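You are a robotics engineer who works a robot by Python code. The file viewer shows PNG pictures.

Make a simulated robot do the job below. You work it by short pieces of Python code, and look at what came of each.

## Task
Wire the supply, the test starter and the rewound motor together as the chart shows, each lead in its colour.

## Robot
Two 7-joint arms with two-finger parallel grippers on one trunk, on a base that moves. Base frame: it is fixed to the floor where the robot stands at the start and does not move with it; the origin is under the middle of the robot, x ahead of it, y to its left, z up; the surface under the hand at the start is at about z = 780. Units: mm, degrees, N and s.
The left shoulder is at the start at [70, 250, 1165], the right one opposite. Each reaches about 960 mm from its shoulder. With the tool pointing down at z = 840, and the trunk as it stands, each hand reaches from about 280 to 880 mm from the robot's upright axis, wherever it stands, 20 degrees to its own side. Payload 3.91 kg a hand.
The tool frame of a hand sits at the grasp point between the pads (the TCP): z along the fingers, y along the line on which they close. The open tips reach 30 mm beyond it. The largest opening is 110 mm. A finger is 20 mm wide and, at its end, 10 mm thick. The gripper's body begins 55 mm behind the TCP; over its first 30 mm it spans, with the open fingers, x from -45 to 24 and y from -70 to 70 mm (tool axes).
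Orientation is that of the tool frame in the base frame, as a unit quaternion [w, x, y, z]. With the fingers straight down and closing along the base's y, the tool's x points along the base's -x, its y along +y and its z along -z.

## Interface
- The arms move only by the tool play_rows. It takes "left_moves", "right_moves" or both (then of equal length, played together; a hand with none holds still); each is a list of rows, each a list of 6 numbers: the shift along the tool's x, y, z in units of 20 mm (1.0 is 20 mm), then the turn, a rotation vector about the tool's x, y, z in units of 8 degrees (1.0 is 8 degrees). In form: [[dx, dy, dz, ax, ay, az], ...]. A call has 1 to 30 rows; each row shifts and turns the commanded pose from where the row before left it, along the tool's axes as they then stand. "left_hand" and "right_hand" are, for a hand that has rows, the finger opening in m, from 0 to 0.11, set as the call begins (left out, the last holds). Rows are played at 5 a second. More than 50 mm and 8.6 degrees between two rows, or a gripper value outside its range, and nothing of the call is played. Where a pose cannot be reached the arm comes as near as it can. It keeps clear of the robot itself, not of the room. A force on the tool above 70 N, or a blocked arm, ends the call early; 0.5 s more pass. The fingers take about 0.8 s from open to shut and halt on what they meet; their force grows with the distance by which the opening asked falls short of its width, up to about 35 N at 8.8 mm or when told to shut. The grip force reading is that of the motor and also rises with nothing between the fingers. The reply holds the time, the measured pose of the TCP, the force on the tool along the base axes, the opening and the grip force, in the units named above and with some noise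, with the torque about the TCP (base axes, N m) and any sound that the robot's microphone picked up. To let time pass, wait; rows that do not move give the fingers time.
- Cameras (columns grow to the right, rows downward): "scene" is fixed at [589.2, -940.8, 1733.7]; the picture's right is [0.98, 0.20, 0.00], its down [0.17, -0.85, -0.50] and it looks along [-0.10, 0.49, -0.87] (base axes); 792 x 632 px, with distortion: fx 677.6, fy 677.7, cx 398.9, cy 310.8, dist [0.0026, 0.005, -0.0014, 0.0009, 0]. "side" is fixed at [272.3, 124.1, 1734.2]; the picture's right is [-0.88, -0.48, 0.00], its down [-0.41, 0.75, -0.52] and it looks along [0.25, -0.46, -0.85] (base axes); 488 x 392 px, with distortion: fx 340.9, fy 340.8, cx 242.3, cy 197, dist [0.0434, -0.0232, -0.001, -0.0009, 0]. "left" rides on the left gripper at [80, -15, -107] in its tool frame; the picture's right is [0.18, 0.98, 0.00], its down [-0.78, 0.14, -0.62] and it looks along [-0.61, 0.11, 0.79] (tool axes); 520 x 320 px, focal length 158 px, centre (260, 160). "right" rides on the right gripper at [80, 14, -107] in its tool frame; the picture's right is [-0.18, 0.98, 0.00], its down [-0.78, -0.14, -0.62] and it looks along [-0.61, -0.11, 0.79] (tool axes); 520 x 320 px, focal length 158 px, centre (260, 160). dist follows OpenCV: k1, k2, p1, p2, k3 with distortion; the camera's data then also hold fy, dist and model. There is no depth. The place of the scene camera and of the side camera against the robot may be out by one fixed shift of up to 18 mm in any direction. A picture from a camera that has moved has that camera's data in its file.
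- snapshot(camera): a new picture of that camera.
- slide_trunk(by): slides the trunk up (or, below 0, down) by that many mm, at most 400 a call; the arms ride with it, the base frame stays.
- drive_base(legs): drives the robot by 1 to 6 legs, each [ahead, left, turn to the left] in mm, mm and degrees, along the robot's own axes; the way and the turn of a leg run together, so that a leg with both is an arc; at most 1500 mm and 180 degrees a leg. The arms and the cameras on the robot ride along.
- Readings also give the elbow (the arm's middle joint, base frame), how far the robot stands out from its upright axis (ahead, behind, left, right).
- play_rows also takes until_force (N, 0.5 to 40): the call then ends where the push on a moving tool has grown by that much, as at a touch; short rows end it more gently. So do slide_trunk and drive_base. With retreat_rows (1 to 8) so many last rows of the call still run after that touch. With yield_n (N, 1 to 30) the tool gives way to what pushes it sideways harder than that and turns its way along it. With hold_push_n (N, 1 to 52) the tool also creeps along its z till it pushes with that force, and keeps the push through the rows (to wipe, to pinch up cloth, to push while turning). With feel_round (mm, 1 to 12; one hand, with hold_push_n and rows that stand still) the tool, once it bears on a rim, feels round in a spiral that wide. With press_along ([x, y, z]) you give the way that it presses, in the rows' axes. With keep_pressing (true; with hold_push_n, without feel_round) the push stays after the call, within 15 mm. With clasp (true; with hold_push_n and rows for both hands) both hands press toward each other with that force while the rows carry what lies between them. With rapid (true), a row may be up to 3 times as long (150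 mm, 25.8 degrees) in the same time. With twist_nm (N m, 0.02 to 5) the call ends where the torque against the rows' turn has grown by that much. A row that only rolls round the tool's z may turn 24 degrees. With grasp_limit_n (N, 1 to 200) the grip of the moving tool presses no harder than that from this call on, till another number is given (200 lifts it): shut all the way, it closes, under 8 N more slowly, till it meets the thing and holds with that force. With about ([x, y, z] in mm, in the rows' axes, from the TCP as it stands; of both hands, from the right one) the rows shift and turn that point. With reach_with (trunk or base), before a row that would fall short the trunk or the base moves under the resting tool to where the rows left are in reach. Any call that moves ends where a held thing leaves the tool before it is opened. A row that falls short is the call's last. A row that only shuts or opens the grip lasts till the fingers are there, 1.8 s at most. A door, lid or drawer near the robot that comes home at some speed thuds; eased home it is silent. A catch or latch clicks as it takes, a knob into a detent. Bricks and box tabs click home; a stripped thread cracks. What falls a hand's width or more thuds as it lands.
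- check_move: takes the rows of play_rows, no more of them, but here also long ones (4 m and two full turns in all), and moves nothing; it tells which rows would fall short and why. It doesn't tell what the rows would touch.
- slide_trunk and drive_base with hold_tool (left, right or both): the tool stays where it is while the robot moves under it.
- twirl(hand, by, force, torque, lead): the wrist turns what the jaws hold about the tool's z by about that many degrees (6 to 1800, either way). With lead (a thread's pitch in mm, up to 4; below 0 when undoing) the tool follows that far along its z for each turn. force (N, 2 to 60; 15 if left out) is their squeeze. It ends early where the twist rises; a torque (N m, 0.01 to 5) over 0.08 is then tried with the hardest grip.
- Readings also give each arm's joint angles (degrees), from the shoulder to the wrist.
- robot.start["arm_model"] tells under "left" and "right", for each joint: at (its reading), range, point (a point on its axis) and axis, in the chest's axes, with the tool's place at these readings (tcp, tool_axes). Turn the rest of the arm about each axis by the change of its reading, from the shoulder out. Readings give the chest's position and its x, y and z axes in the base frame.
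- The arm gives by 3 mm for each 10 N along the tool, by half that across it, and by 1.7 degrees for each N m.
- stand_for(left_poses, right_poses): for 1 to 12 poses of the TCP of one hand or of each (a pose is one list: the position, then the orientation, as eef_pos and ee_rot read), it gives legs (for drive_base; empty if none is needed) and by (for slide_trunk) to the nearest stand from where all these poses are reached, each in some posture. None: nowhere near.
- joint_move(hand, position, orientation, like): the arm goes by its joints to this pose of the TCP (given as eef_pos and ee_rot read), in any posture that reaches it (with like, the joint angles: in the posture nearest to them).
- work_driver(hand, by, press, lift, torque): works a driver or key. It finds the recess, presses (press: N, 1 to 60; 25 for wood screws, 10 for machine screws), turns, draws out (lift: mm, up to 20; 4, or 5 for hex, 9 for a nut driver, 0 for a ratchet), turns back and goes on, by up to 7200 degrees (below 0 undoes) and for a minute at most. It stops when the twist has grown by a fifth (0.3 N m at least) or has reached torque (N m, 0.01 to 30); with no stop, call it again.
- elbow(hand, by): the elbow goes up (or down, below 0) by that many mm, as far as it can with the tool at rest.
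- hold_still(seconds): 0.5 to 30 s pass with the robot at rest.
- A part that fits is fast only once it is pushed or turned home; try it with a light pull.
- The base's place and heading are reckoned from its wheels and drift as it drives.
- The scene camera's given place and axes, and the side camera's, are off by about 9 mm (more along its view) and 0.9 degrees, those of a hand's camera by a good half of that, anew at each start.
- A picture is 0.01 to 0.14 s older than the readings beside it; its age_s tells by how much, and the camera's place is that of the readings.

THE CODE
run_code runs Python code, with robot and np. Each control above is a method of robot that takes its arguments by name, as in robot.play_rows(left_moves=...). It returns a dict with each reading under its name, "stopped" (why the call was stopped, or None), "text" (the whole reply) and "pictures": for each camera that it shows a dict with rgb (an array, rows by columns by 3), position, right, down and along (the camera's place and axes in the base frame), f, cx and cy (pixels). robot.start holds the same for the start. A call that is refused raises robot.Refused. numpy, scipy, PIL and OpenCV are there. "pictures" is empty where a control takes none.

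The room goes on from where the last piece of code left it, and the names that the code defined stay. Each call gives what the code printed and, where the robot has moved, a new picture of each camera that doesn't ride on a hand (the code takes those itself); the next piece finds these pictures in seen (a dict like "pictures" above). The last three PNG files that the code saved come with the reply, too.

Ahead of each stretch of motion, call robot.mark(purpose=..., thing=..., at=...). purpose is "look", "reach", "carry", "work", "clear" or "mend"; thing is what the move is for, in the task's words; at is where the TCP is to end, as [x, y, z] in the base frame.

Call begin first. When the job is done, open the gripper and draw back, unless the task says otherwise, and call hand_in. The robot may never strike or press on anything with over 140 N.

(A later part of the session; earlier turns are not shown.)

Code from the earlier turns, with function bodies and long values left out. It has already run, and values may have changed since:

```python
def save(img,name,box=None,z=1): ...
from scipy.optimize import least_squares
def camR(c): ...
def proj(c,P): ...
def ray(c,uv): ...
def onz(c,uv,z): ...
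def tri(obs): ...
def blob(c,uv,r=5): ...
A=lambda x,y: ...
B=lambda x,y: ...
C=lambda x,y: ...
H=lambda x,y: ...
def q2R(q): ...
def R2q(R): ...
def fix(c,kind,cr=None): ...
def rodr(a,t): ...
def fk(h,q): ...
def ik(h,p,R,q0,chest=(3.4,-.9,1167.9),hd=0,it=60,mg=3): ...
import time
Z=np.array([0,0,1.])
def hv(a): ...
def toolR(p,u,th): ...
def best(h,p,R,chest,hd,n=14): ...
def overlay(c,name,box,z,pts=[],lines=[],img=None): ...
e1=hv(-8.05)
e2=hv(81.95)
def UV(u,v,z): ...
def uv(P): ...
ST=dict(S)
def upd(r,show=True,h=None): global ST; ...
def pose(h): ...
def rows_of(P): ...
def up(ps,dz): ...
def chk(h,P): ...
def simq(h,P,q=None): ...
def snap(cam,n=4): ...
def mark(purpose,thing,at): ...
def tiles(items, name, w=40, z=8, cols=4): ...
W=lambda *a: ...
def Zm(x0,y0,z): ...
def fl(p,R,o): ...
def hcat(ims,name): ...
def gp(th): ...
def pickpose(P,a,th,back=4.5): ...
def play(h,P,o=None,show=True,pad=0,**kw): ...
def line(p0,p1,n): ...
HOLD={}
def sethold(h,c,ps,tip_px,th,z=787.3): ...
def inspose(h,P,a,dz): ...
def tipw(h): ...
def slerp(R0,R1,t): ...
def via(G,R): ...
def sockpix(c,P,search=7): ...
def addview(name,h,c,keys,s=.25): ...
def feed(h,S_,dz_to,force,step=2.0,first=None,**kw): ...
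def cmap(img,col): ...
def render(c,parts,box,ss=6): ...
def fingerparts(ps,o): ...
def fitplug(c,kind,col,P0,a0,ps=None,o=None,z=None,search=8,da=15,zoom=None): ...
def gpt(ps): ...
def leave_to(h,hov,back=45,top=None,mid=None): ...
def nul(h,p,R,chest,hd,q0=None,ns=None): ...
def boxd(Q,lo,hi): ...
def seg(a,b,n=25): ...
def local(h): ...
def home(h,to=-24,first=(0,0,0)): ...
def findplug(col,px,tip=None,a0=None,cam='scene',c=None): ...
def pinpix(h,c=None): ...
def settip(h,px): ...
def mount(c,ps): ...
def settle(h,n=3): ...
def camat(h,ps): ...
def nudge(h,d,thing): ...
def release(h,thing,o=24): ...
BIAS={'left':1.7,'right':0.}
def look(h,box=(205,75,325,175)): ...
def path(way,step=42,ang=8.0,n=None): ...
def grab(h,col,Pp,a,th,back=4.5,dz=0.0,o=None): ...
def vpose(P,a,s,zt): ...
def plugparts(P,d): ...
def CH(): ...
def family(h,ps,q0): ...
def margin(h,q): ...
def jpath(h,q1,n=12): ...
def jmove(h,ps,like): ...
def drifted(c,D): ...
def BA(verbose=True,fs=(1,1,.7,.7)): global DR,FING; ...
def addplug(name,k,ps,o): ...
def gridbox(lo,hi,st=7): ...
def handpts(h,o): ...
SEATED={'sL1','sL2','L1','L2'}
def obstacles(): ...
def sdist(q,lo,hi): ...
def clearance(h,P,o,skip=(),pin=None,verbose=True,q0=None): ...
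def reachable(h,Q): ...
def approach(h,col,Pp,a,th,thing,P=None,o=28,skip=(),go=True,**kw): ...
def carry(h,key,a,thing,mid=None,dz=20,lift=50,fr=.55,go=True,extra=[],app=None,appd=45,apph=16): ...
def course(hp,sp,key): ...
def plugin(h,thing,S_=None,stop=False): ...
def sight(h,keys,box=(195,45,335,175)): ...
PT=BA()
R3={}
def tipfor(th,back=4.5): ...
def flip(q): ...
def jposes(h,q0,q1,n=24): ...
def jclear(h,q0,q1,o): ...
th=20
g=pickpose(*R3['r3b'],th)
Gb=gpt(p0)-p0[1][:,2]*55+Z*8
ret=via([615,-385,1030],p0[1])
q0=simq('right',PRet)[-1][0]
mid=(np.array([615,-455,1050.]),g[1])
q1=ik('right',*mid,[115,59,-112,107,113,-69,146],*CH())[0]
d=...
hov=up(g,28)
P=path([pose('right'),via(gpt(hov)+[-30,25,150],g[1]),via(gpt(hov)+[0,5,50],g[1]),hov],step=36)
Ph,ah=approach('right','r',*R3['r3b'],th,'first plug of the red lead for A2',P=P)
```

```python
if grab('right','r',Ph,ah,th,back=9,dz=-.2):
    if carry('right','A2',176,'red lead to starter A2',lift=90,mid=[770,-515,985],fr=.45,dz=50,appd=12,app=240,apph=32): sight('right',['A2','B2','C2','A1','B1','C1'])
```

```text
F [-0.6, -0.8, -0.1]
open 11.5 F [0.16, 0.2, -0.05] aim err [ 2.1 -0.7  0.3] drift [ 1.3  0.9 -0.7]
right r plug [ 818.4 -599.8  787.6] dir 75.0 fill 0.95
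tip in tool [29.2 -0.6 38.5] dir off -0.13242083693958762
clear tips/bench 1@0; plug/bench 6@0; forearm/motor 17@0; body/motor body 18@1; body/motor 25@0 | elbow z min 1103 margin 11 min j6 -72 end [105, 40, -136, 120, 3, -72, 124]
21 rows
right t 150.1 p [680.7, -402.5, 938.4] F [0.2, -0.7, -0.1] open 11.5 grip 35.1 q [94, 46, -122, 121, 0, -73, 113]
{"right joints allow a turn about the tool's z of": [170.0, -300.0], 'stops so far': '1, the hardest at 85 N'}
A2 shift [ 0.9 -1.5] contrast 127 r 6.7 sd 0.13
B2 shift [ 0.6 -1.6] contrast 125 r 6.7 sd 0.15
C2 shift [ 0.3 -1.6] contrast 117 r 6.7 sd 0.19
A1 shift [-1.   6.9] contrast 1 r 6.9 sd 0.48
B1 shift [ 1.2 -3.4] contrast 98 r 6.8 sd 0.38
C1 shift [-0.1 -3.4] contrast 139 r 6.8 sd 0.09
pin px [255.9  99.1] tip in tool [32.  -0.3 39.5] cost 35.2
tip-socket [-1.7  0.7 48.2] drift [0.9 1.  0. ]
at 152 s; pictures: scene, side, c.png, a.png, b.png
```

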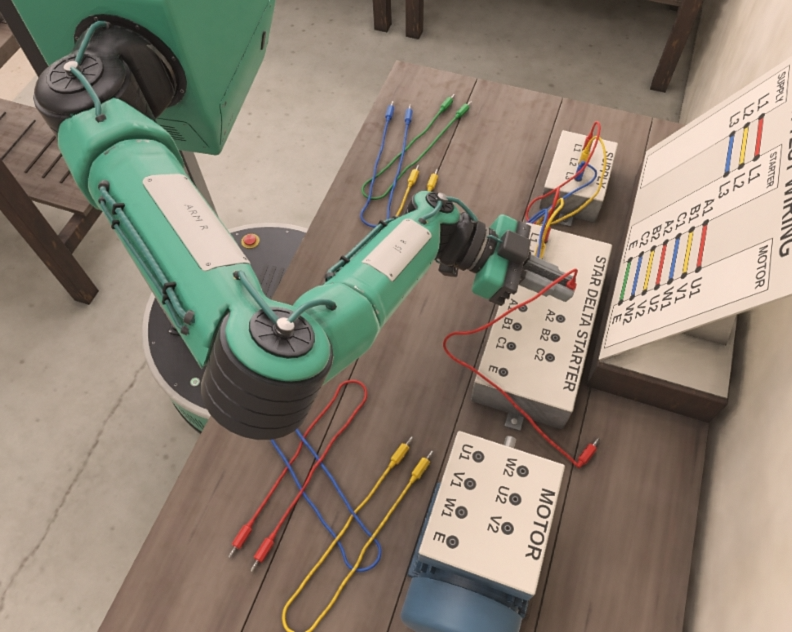

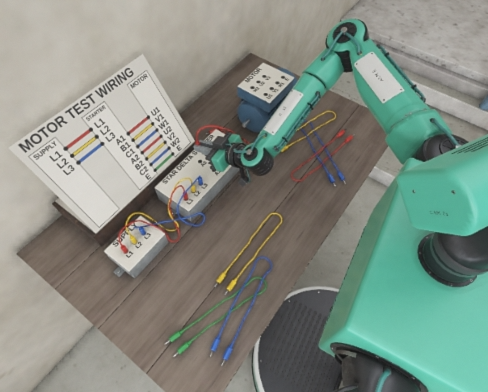

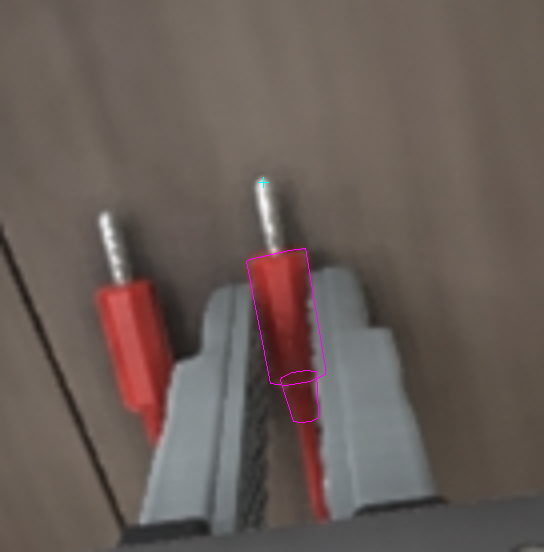

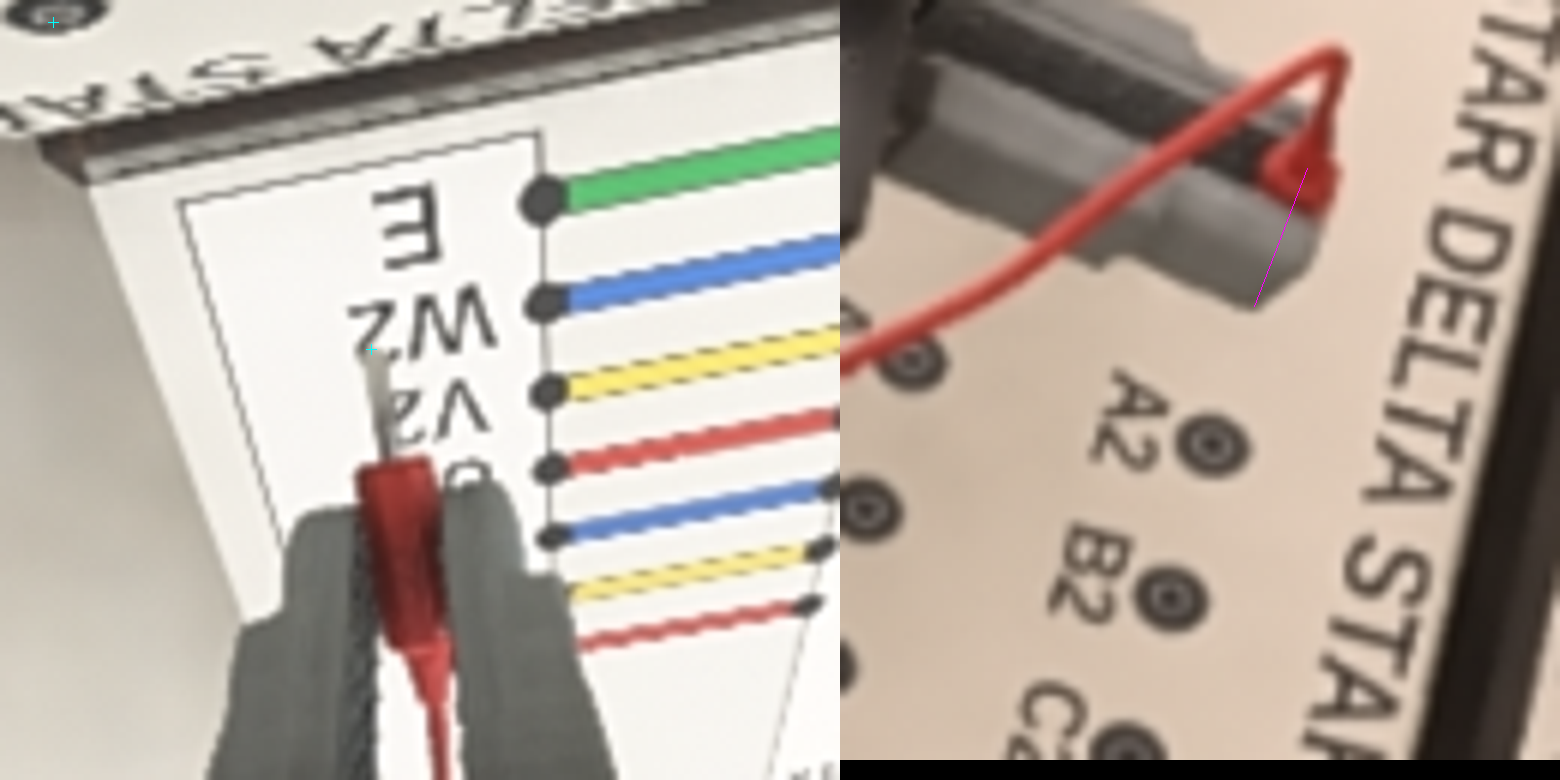

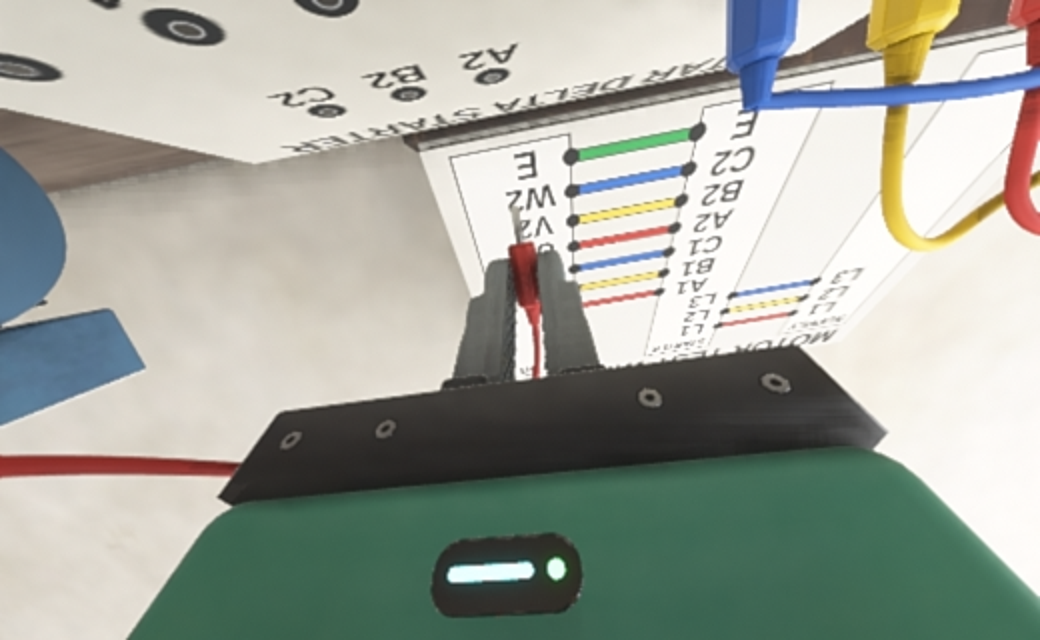

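```python
time.sleep(2.2);sc=snap('scene');sd=snap('side');c=settle('right');print(c['drift'])
save(sc,'a.png',(420,250,630,490),5);save(sd,'b.png',(180,90,290,190),10)
```

```text
[-0. -0. -0.]
at 152 s; pictures: a.png, b.png
```

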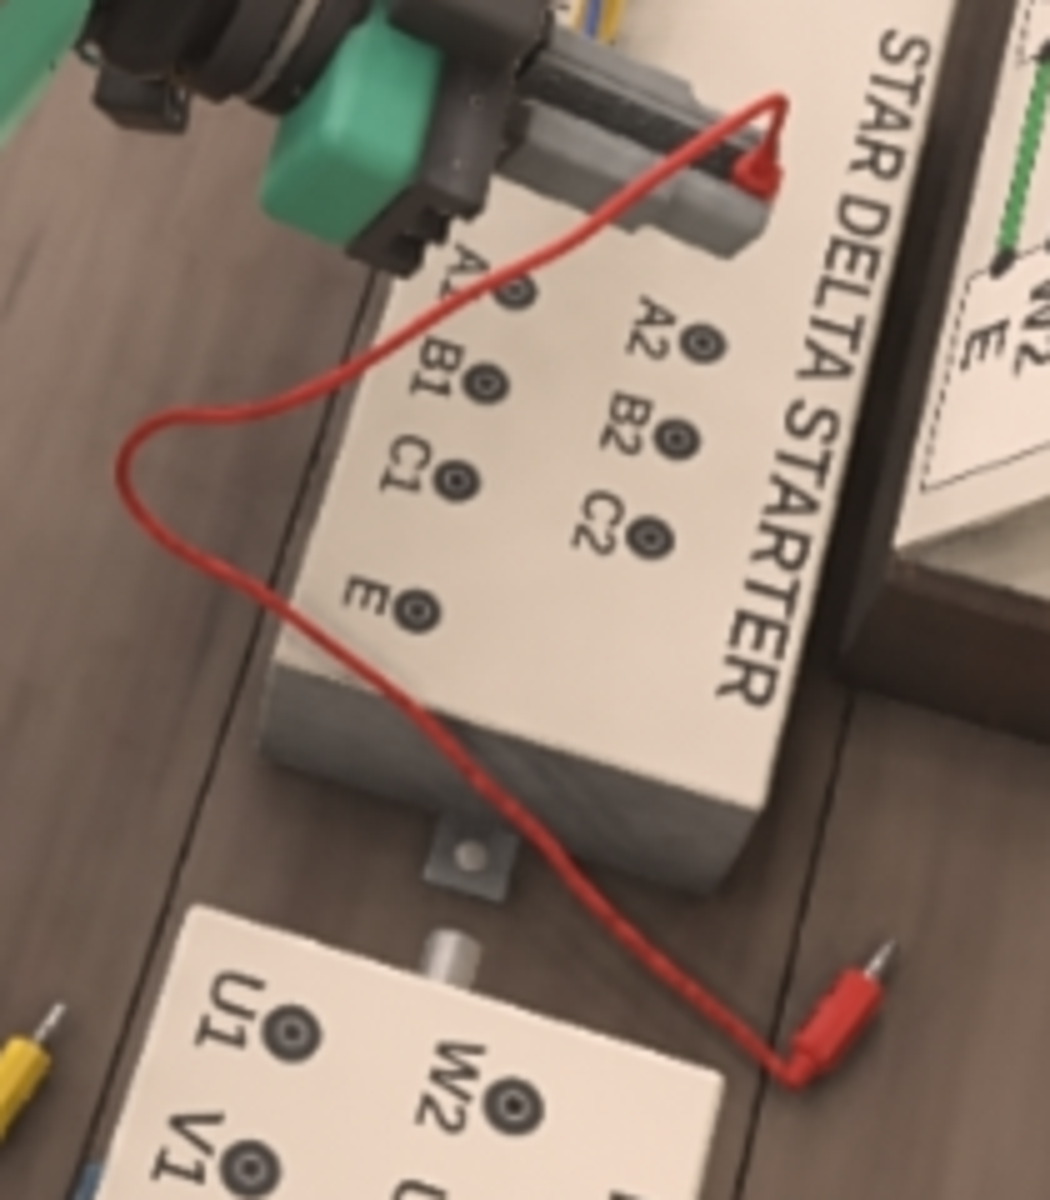

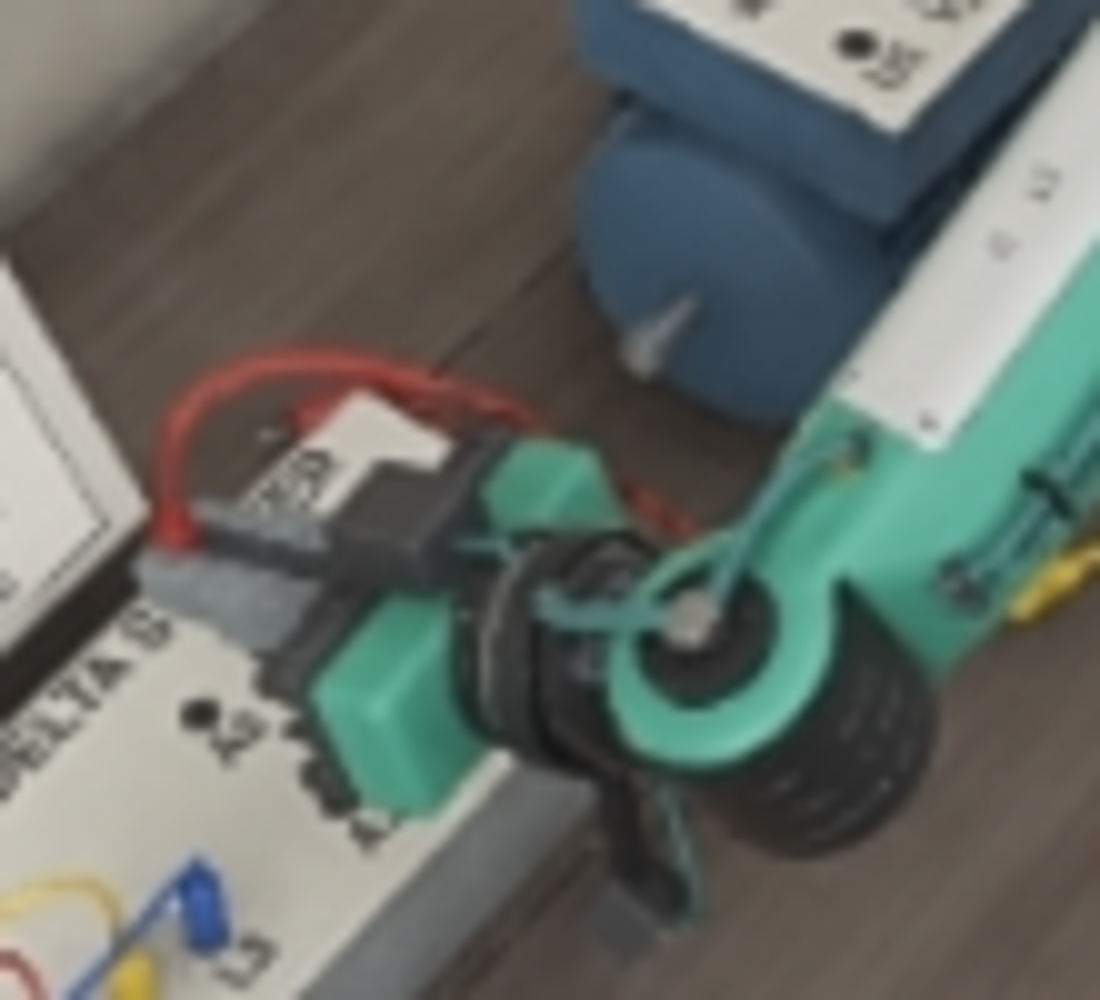

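```python
def local(h):
    H_=HOLD[h];cf=fix(H_['hov'],h);M=H_['M'];Q=np.array([PT[k] for k in M]);U=np.array(list(M.values()))
    w=np.array([1/(.25+np.linalg.norm(PT[k]-PT[H_['key']])/250) for k in M])[:,None]
    f=least_squares(lambda d:np.r_[((proj(cf,Q+d)-U)*w).ravel(),d[2]/1.1,d[:2]/2.5],np.zeros(3));print('socket offset',f.x,'res',np.abs(f.fun[:-3]).max().round(2));return PT[H_['key']]+f.x
settip('right',(256.4,101.9));BIAS['right']=0.3
print(plugin('right','push red plug into starter A2'));look('right')
```

```text
tip [29.8 -0.3 38.7]
socket offset [-0.4  1.  -0.7] res 0.58
above [ 0.4 -0.6  6.6] side shift []
tip-socket [ 0.3 -1.9 -0.4]
F [-0.5 -0.5  0.5] stopped in row 5 (right hand):
NOT IN
False
at 157 s; pictures: scene, side, a.png
```

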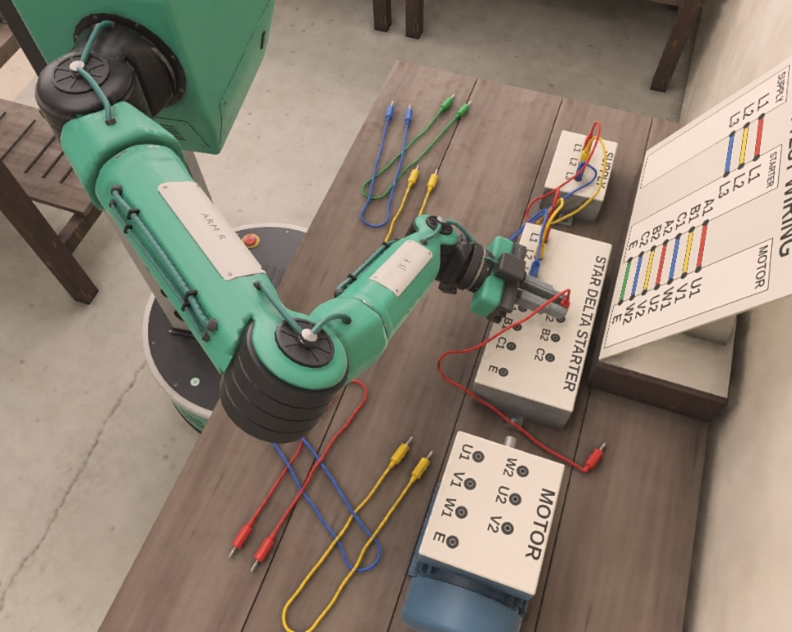

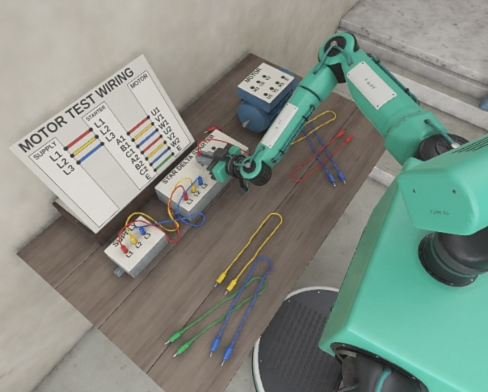

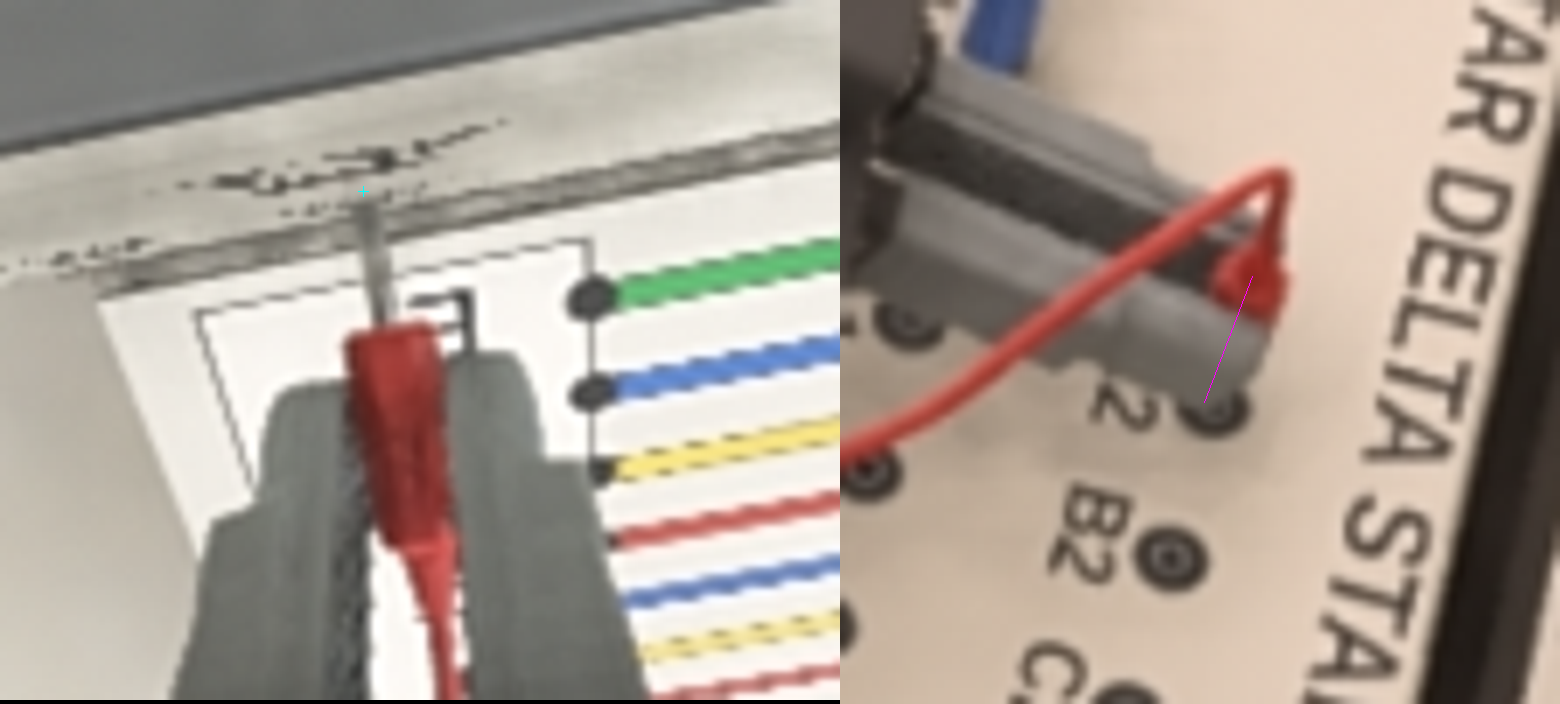

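```python
ok=nudge('right',e1*1.5-e2*1.3,'push red plug into starter A2');print(ok)
if ok:SEATED.add('A2')
look('right')
```

```text
[ 0.3 -1.7 -4.3] [-0.9, 2.3, -2.9] stopped in row 7 (right hand):
tip-socket [  0.8  -1.6 -13.3]
F [-2.9, -0.9, 20.2] heard snap None
pull [-2.8, 0.8, -1.21] tip-socket [  1.   -1.1 -13.3] heard None
True
at 164 s; pictures: scene, side, a.png
```

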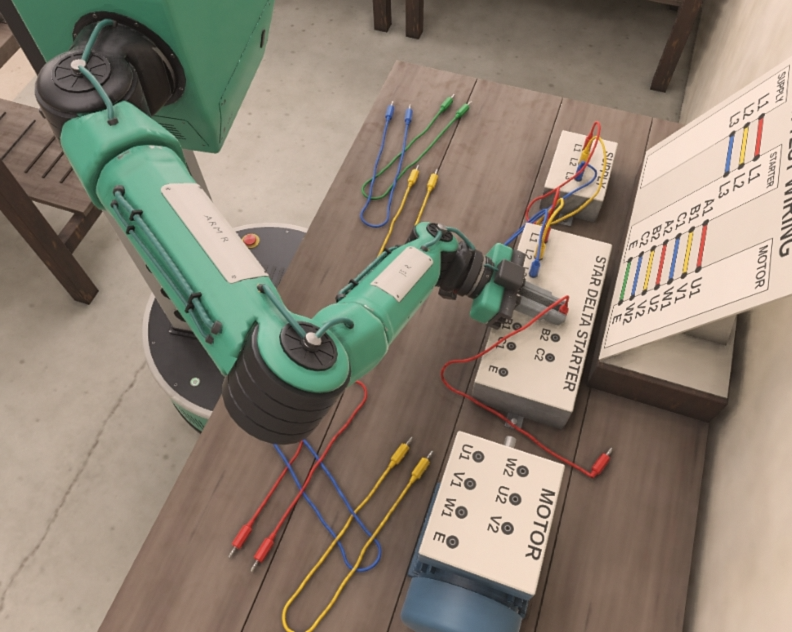

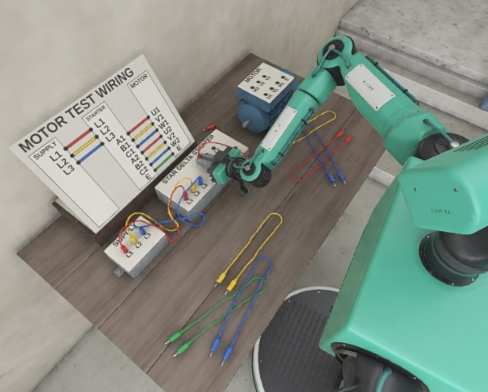

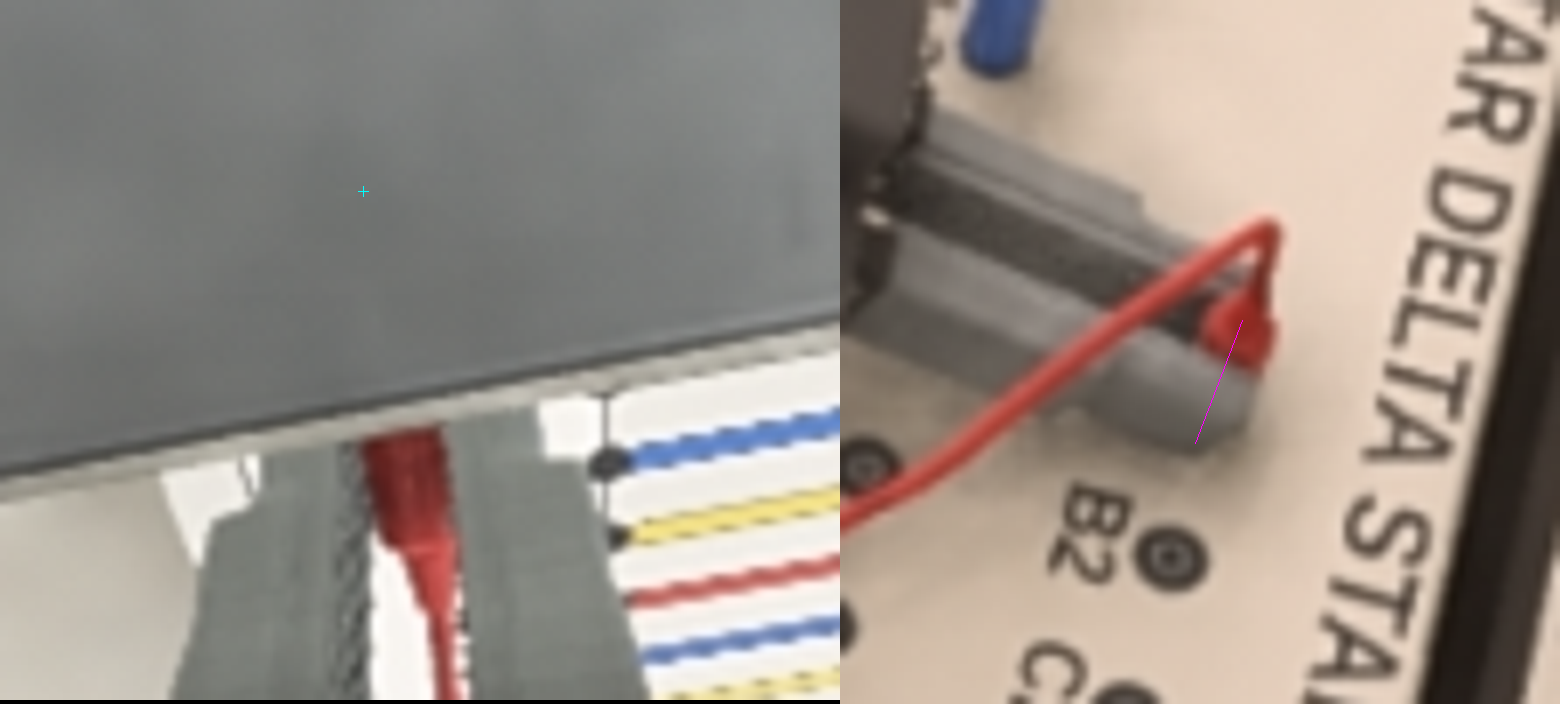

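```python
Pa,aa,i1=findplug('r',(601,462),(611,448));i1.save('c.png');print(uv(Pa))
def plan_r3a(th,yaw):
    g=pickpose(Pa,aa+yaw,th);hov=up(g,28);p0=pose('right');Gb=gpt(p0)-p0[1][:,2]*40+Z*14
    return path([p0,via(Gb,p0[1]),via([675,-425,1020],slerp(p0[1],hov[1],.3)),via(gpt(hov)+[-20,25,170],slerp(p0[1],hov[1],.9)),via(gpt(hov)+[0,5,50],g[1]),hov]),g
for th_,yaw in((20,0),(20,8),(16,0),(16,8),(24,8)):
    P,g=plan_r3a(th_,yaw);print(th_,yaw,len(P));clearance('right',P+[g],24,skip=('A2',))
```

```text
scene r plug [ 792.1 -592.8  787.6] dir 59.8 fill 0.98
[ 867.3 -476.   787.6]
20 0 25
NOT CLEAR forearm/motor 3@25; body/motor body 4@25; body/motor 6@25; tips/bench 1@25; body/neck L3 12@0 | elbow z min 1082 margin 17 min j6 -85 end [72, 45, -86, 55, 101, -64, 124]
20 8 24
NOT CLEAR body/motor body 1@24; body/motor 2@24; forearm/motor 6@24; tips/bench 1@24; body/neck L3 12@0 | elbow z min 1085 margin 17 min j6 -83 end [73, 44, -88, 52, 105, -66, 114]
16 0 25
NOT CLEAR body/motor body 8@25; forearm/motor 11@25; tips/bench 1@25; body/neck L3 12@0; body/plug L3 14@0 | elbow z min 1082 margin 17 min j6 -87 end [73, 44, -86, 55, 97, -67, 127]
16 8 24
clear forearm/motor 12@24; tips/bench 1@24; body/motor body 11@24; body/motor 12@24; body/neck L3 12@0 | elbow z min 1086 margin 17 min j6 -85 end [74, 43, -88, 52, 101, -68, 117]
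24 8 25
NOT CLEAR forearm/motor -0@25; body/motor body -2@25; body/motor -0@24; tips/bench 1@25; body/neck L3 12@0 | elbow z min 1083 margin 17 min j6 -82 end [73, 45, -88, 52, 110, -65, 111]
at 164 s; pictures: c.png
```

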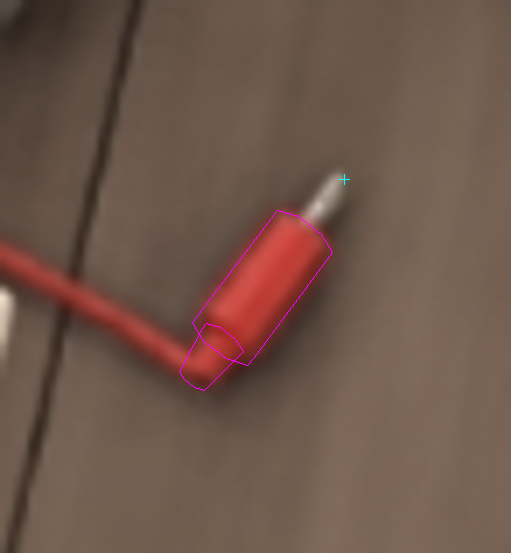

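```python
th=15
release('right','red plug in starter A2',24)
Pa,aa,i1=fitplug(snap('scene'),'scene','r',Pa,aa,search=5,da=8)
P,g=plan_r3a(th,5)
Ph,ah=approach('right','r',Pa,aa+5,th,'second plug of the red lead for U2',P=P,o=26,skip=('A2',))
if Ph is not None: clearance('right',line(pose('right'),pickpose(Ph,ah+4,th,9),2),26)
```

```text
open 24.5 [-0.1, 0.2, -0.4] None
scene r plug [ 792.1 -592.8  787.6] dir 59.8 fill 0.98
clear tips/bench 1@24; forearm/motor 13@24; body/neck L3 13@0; body/plug L3 15@0; body/motor body 15@24 | elbow z min 1085 margin 17 min j6 -86 end [74, 43, -87, 53, 98, -68, 121]
23 rows
right t 169.9 p [792.7, -596.5, 841.7] F [0.6, -0.7, 0.1] open 26.0 grip 0.0 q [75, 44, -85, 56, 97, -71, 124]
{"right joints allow a turn about the tool's z of": [50.0, -290.0], 'stops so far': '1, the hardest at 85 N'}
right r plug [ 791.8 -591.7  787.6] dir 59.8 fill 0.96
hand minus scene [-0.2  1.1  0. ] -5.0529003644106325 drift [-0.1  0.1 -0. ] aim err [ 1.7 -1.2  0.2]
clear forearm/motor 12@2; tips/bench 1@2; body/motor body 12@2; body/motor 15@2; body/starter 16@2 | elbow z min 1083 margin 44 min j6 -71 end [73, 43, -85, 54, 97, -68, 123]
at 170 s; pictures: scene, side, a.png, b.png
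```

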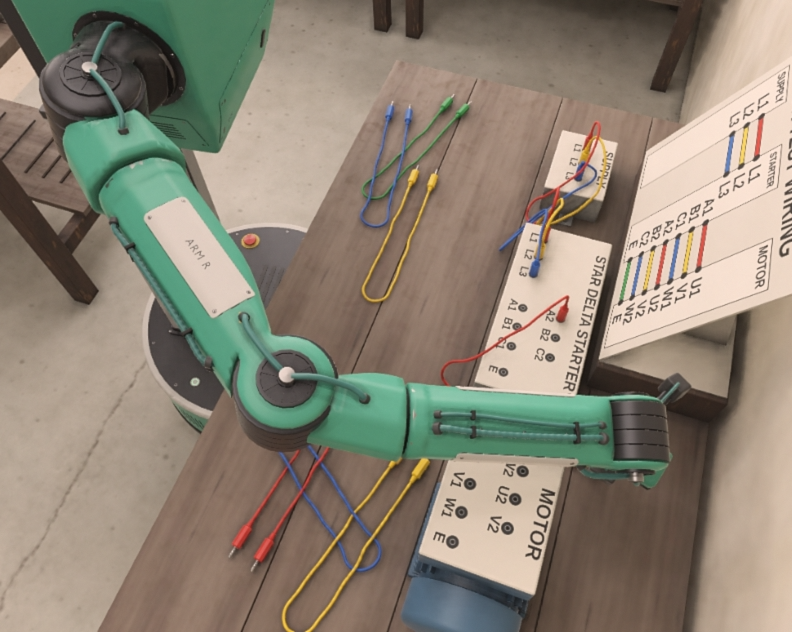

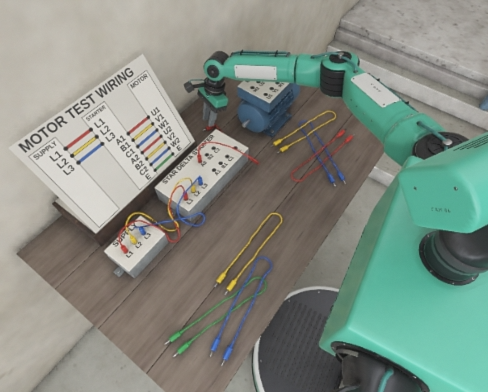

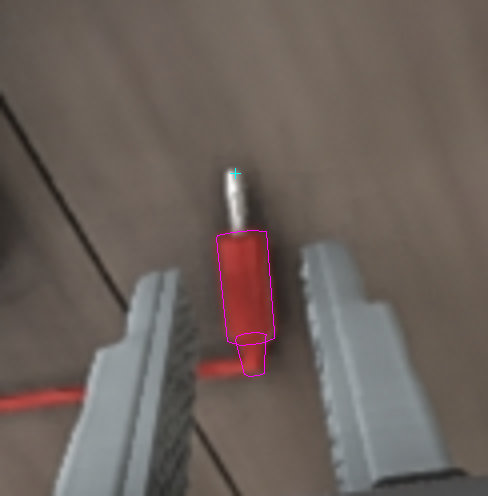

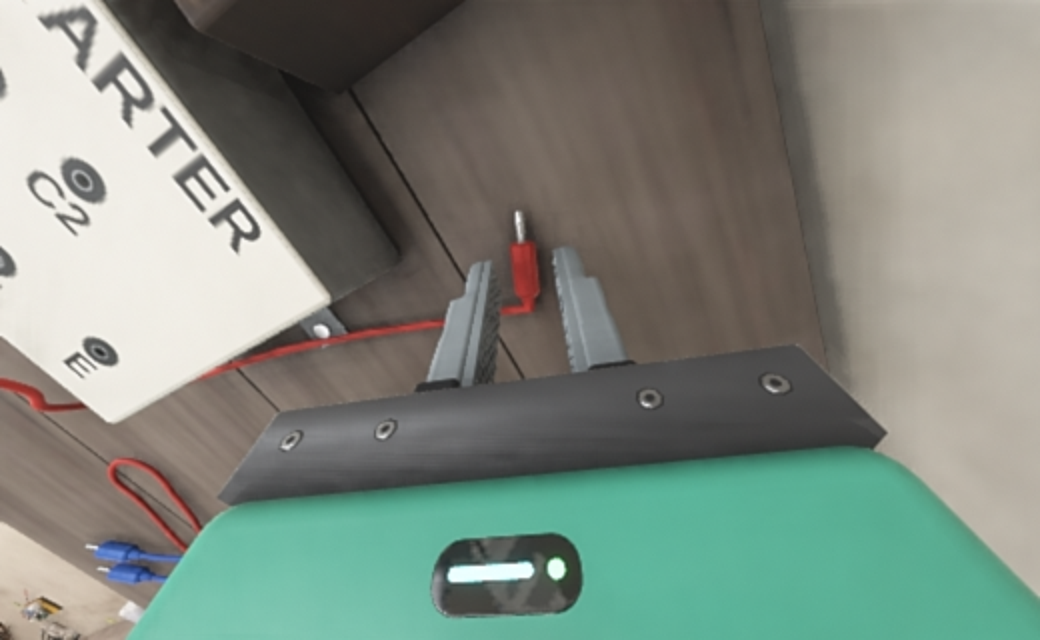

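```python
if grab('right','r',Ph,ah+4,th,back=9.5,dz=0):
    G0=gpt(pose('right'))
    ok=carry('right','U2',166,'red lead to motor U2',lift=110,mid=UV(872,-520,1005),fr=.3,extra=[(UV(868,-668,1062),.75)],dz=50,appd=45,app=-25,apph=22)
    if ok: sight('right',['U2','W2','V2','U1','V1','W1'])
```

```text
F [-0.4, -0.4, -0.1]
open 12.0 F [-0.12, -0.04, -0.05] aim err [ 1.1  0.9 -0.2] drift [1.  1.7 0.7]
right r plug [ 791.9 -590.8  787.6] dir 60.6 fill 0.94
tip in tool [29.5  0.5 34.4] dir off -3.1571754501660223
clear forearm/motor 12@0; tips/bench 1@0; body/motor body 12@1; plug/bench 7@0; body/motor 14@2 | elbow z min 1082 margin 25 min j6 -80 end [88, 90, -102, 119, 3, -43, 91]
22 rows
right t 176.6 p [637.9, -710.2, 1038.8] F [-0.2, -0.1, 0.4] open 12.0 grip 35.4 q [83, 90, -97, 120, 1, -42, 92]
{"right joints allow a turn about the tool's z of": [80.0, -260.0], 'stops so far': '1, the hardest at 85 N'}
U2 shift [ 1.9 -1.2] contrast 108 r 6.7 sd 0.17
W2 shift [ 2.3 -1.2] contrast 114 r 6.7 sd 0.13
V2 shift [ 1.5 -1. ] contrast 102 r 6.8 sd 0.17
U1 shift [ 2.7 -6.5] contrast 0 r 6.5 sd 0.57
V1 shift [ 3.7 -2.7] contrast 87 r 7.1 sd 0.20
W1 shift [ 2.6 -2.1] contrast 139 r 6.9 sd 0.06
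pin px [256.  102.7] tip in tool [30.4 -0.4 34.6] cost 1.1
pin fit taken
tip-socket [-1.2 -0.1 45.5] drift [-0.8  1.9 -0.8]
at 177 s; pictures: scene, side, c.png, a.png, b.png
```

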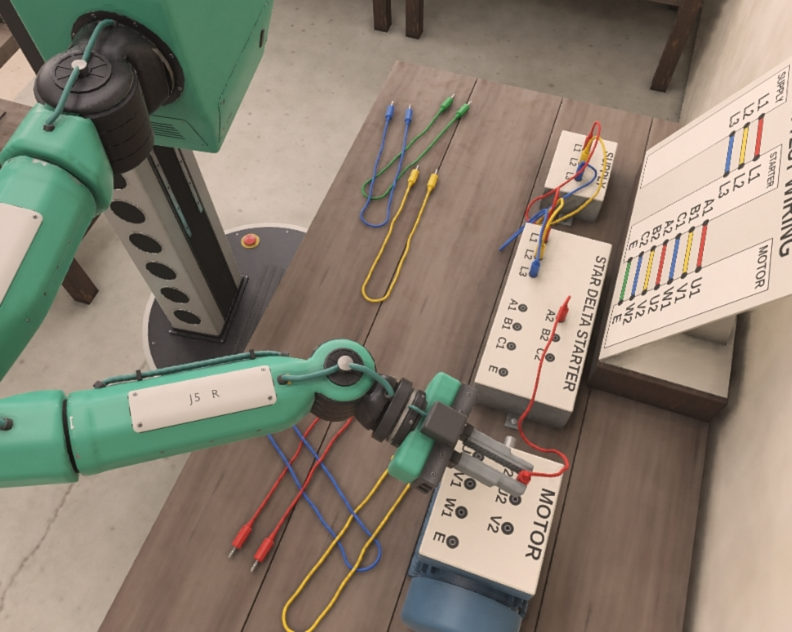

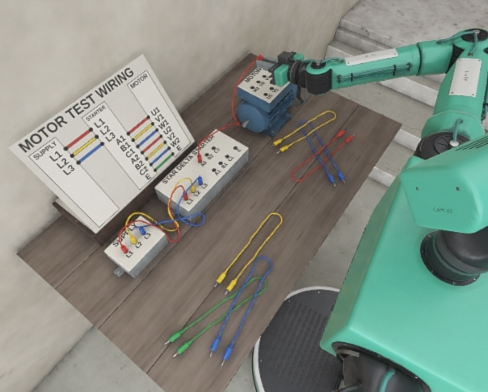

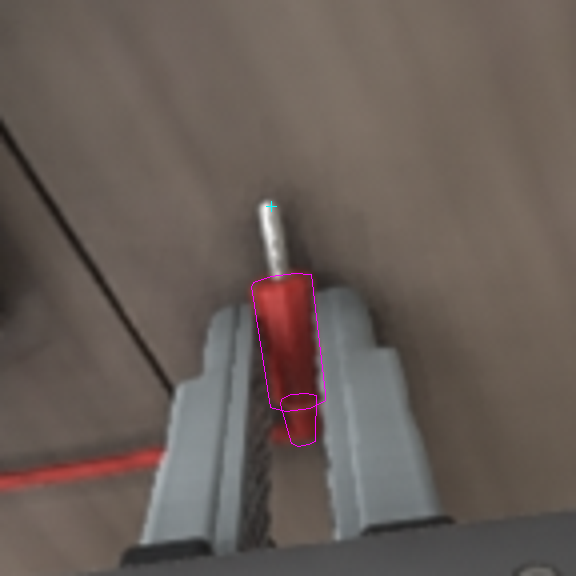

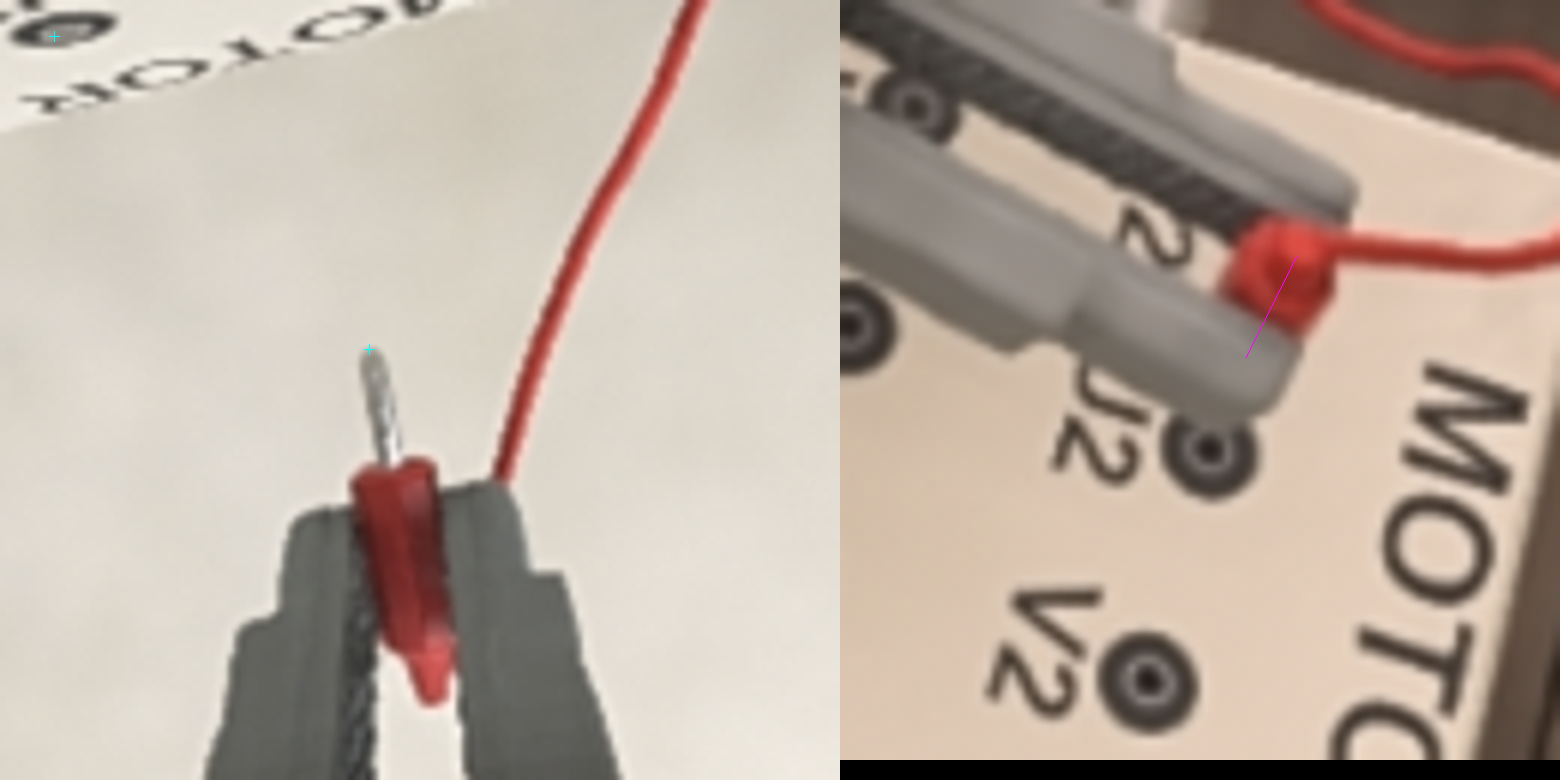

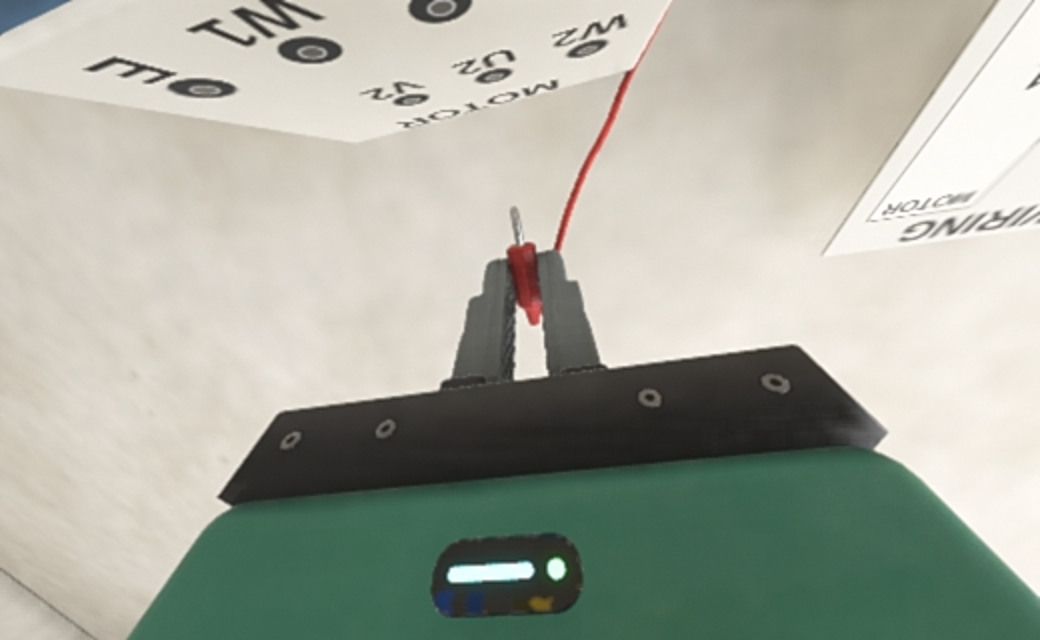

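```python
addview('rF','right',HOLD['right']['hov'],['U2','W2','V2','W1','mE']);PT=BA();HOLD['right']['tip']=pinpix('right')
print(PT['U2'],PT['A1'])
clearance('right',[pose('right'),inspose('right',PT['U2'],166,-15.5)],12)
BIAS['right']=0
print(plugin('right','push red plug into motor U2'));look('right')
```

```text
U2 [246.4  37.6] shift [ 1.9 -1.2] contrast 108 r 6.7 sd 0.17
W2 [293.   24.2] shift [ 2.3 -1.2] contrast 114 r 6.7 sd 0.13
V2 [205.2  49.6] shift [ 1.5 -1. ] contrast 102 r 6.8 sd 0.17
W1 [155.2  25.1] shift [ 2.6 -2.1] contrast 139 r 6.9 sd 0.06
mE [101.5  43.9] shift [ 1.7 -1.8] contrast 131 r 6.8 sd 0.11
scene [-2.79, 4.49, 9.92, -0.48, 0.68, -0.34]
side [2.56, 3.1, 11.6, 0.1, -0.07, 0.16]
left [-1.41, 2.73, 4.64, 0.09, -0.58, -0.1]
right [-1.42, 2.59, 9.8, -0.26, 0.65, -0.55]
finger [ 0.8 -0.8 -0.6  0.8] drift [0.17, 0.69, 0.21] cost 63.0 sc0:0.32/1.2 sd0:0.22/0.8 l0:0.38/1.5 r0:0.48/1.1 l1:0.21/0.4 r1:0.34/0.7 sd1:0.09/0.2 l5:0.03/0.1 l2:0.11/0.1 rB:0.38/0.7 rA:0.08/0.1 l9:0.21/0.4 rC:0.19/0.3 rE:0.06/0.1 rD:0.03/0.0 rF:0.03/0.1 fing:0.47/1.2
pin px [256.1 102.7] tip in tool [30.5 -0.4 34.7] cost 1.0
[ 663.6 -713.8  954. ] [ 653.1 -395.8  849.8]
clear body/motor 10@1; tips/motor 6@1; fingers/motor 10@1; body/motor body 39@1; camera/motor body 43@1 | elbow z min 1157 margin 25 min j6 -43 end [78, 87, -102, 117, -10, -43, 104]
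socket offset [ 0.   0.7 -0.2] res 0.94
above [-0.8  0.1  7.2] side shift []
tip-socket [-0.2 -3.  -0.3]
F [1.7 0.3 1.7] stopped in row 6 (right hand):
NOT IN
False
at 180 s; pictures: scene, side, a.png
```

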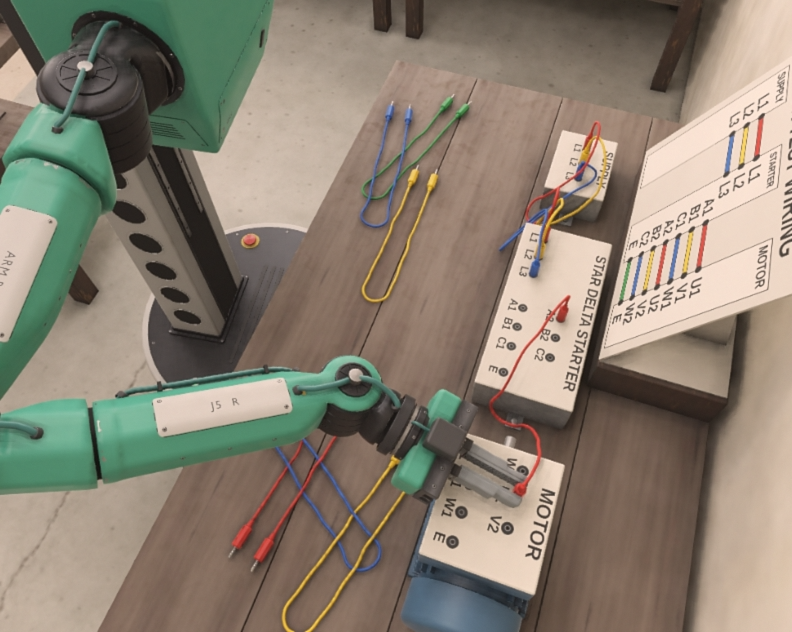

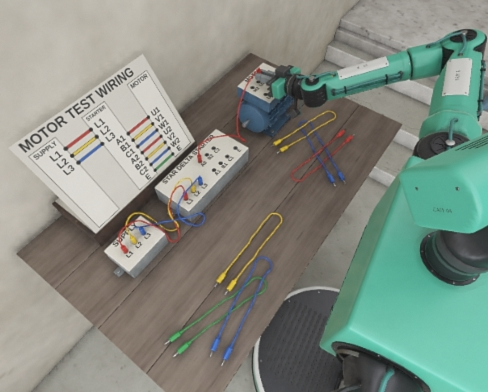

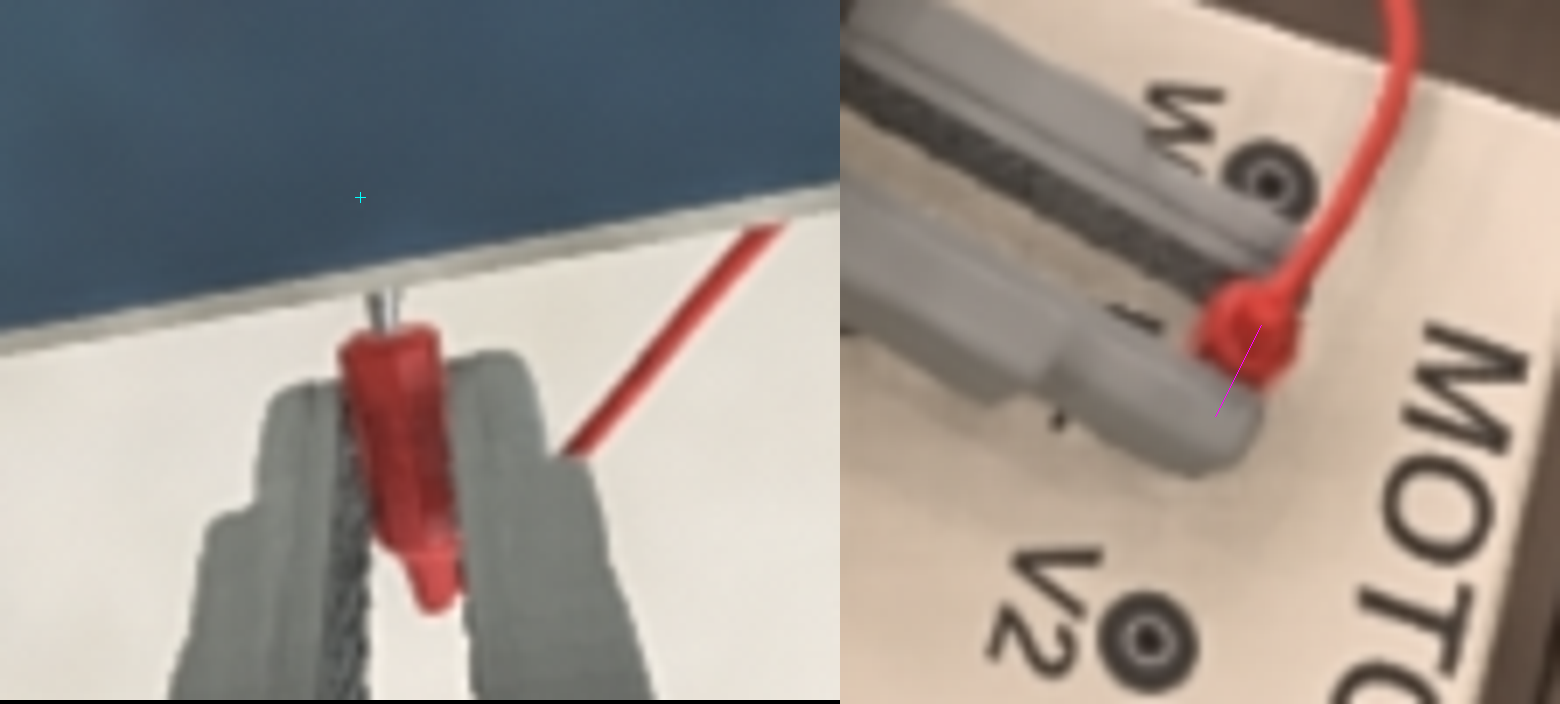

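```python
print(tipw('right')-HOLD['right']['S'])
ok=nudge('right',e1*1.5+e2*1.0,'push red plug into motor U2');print(ok)
if ok:SEATED.add('U2')
look('right')
```

```text
[ 1.  -1.2 -0.4]
[-1.  -2.3 -5.3] [-0.6, 0.2, -2.7] stopped in row 7 (right hand):
tip-socket [ -0.6  -1.8 -14.7]
F [0.5, -4.0, 13.6] heard snap None
pull [-2.03, -2.28, 0.71] tip-socket [ -0.8  -1.7 -14.6] heard None
True
at 184 s; pictures: scene, side, a.png
```

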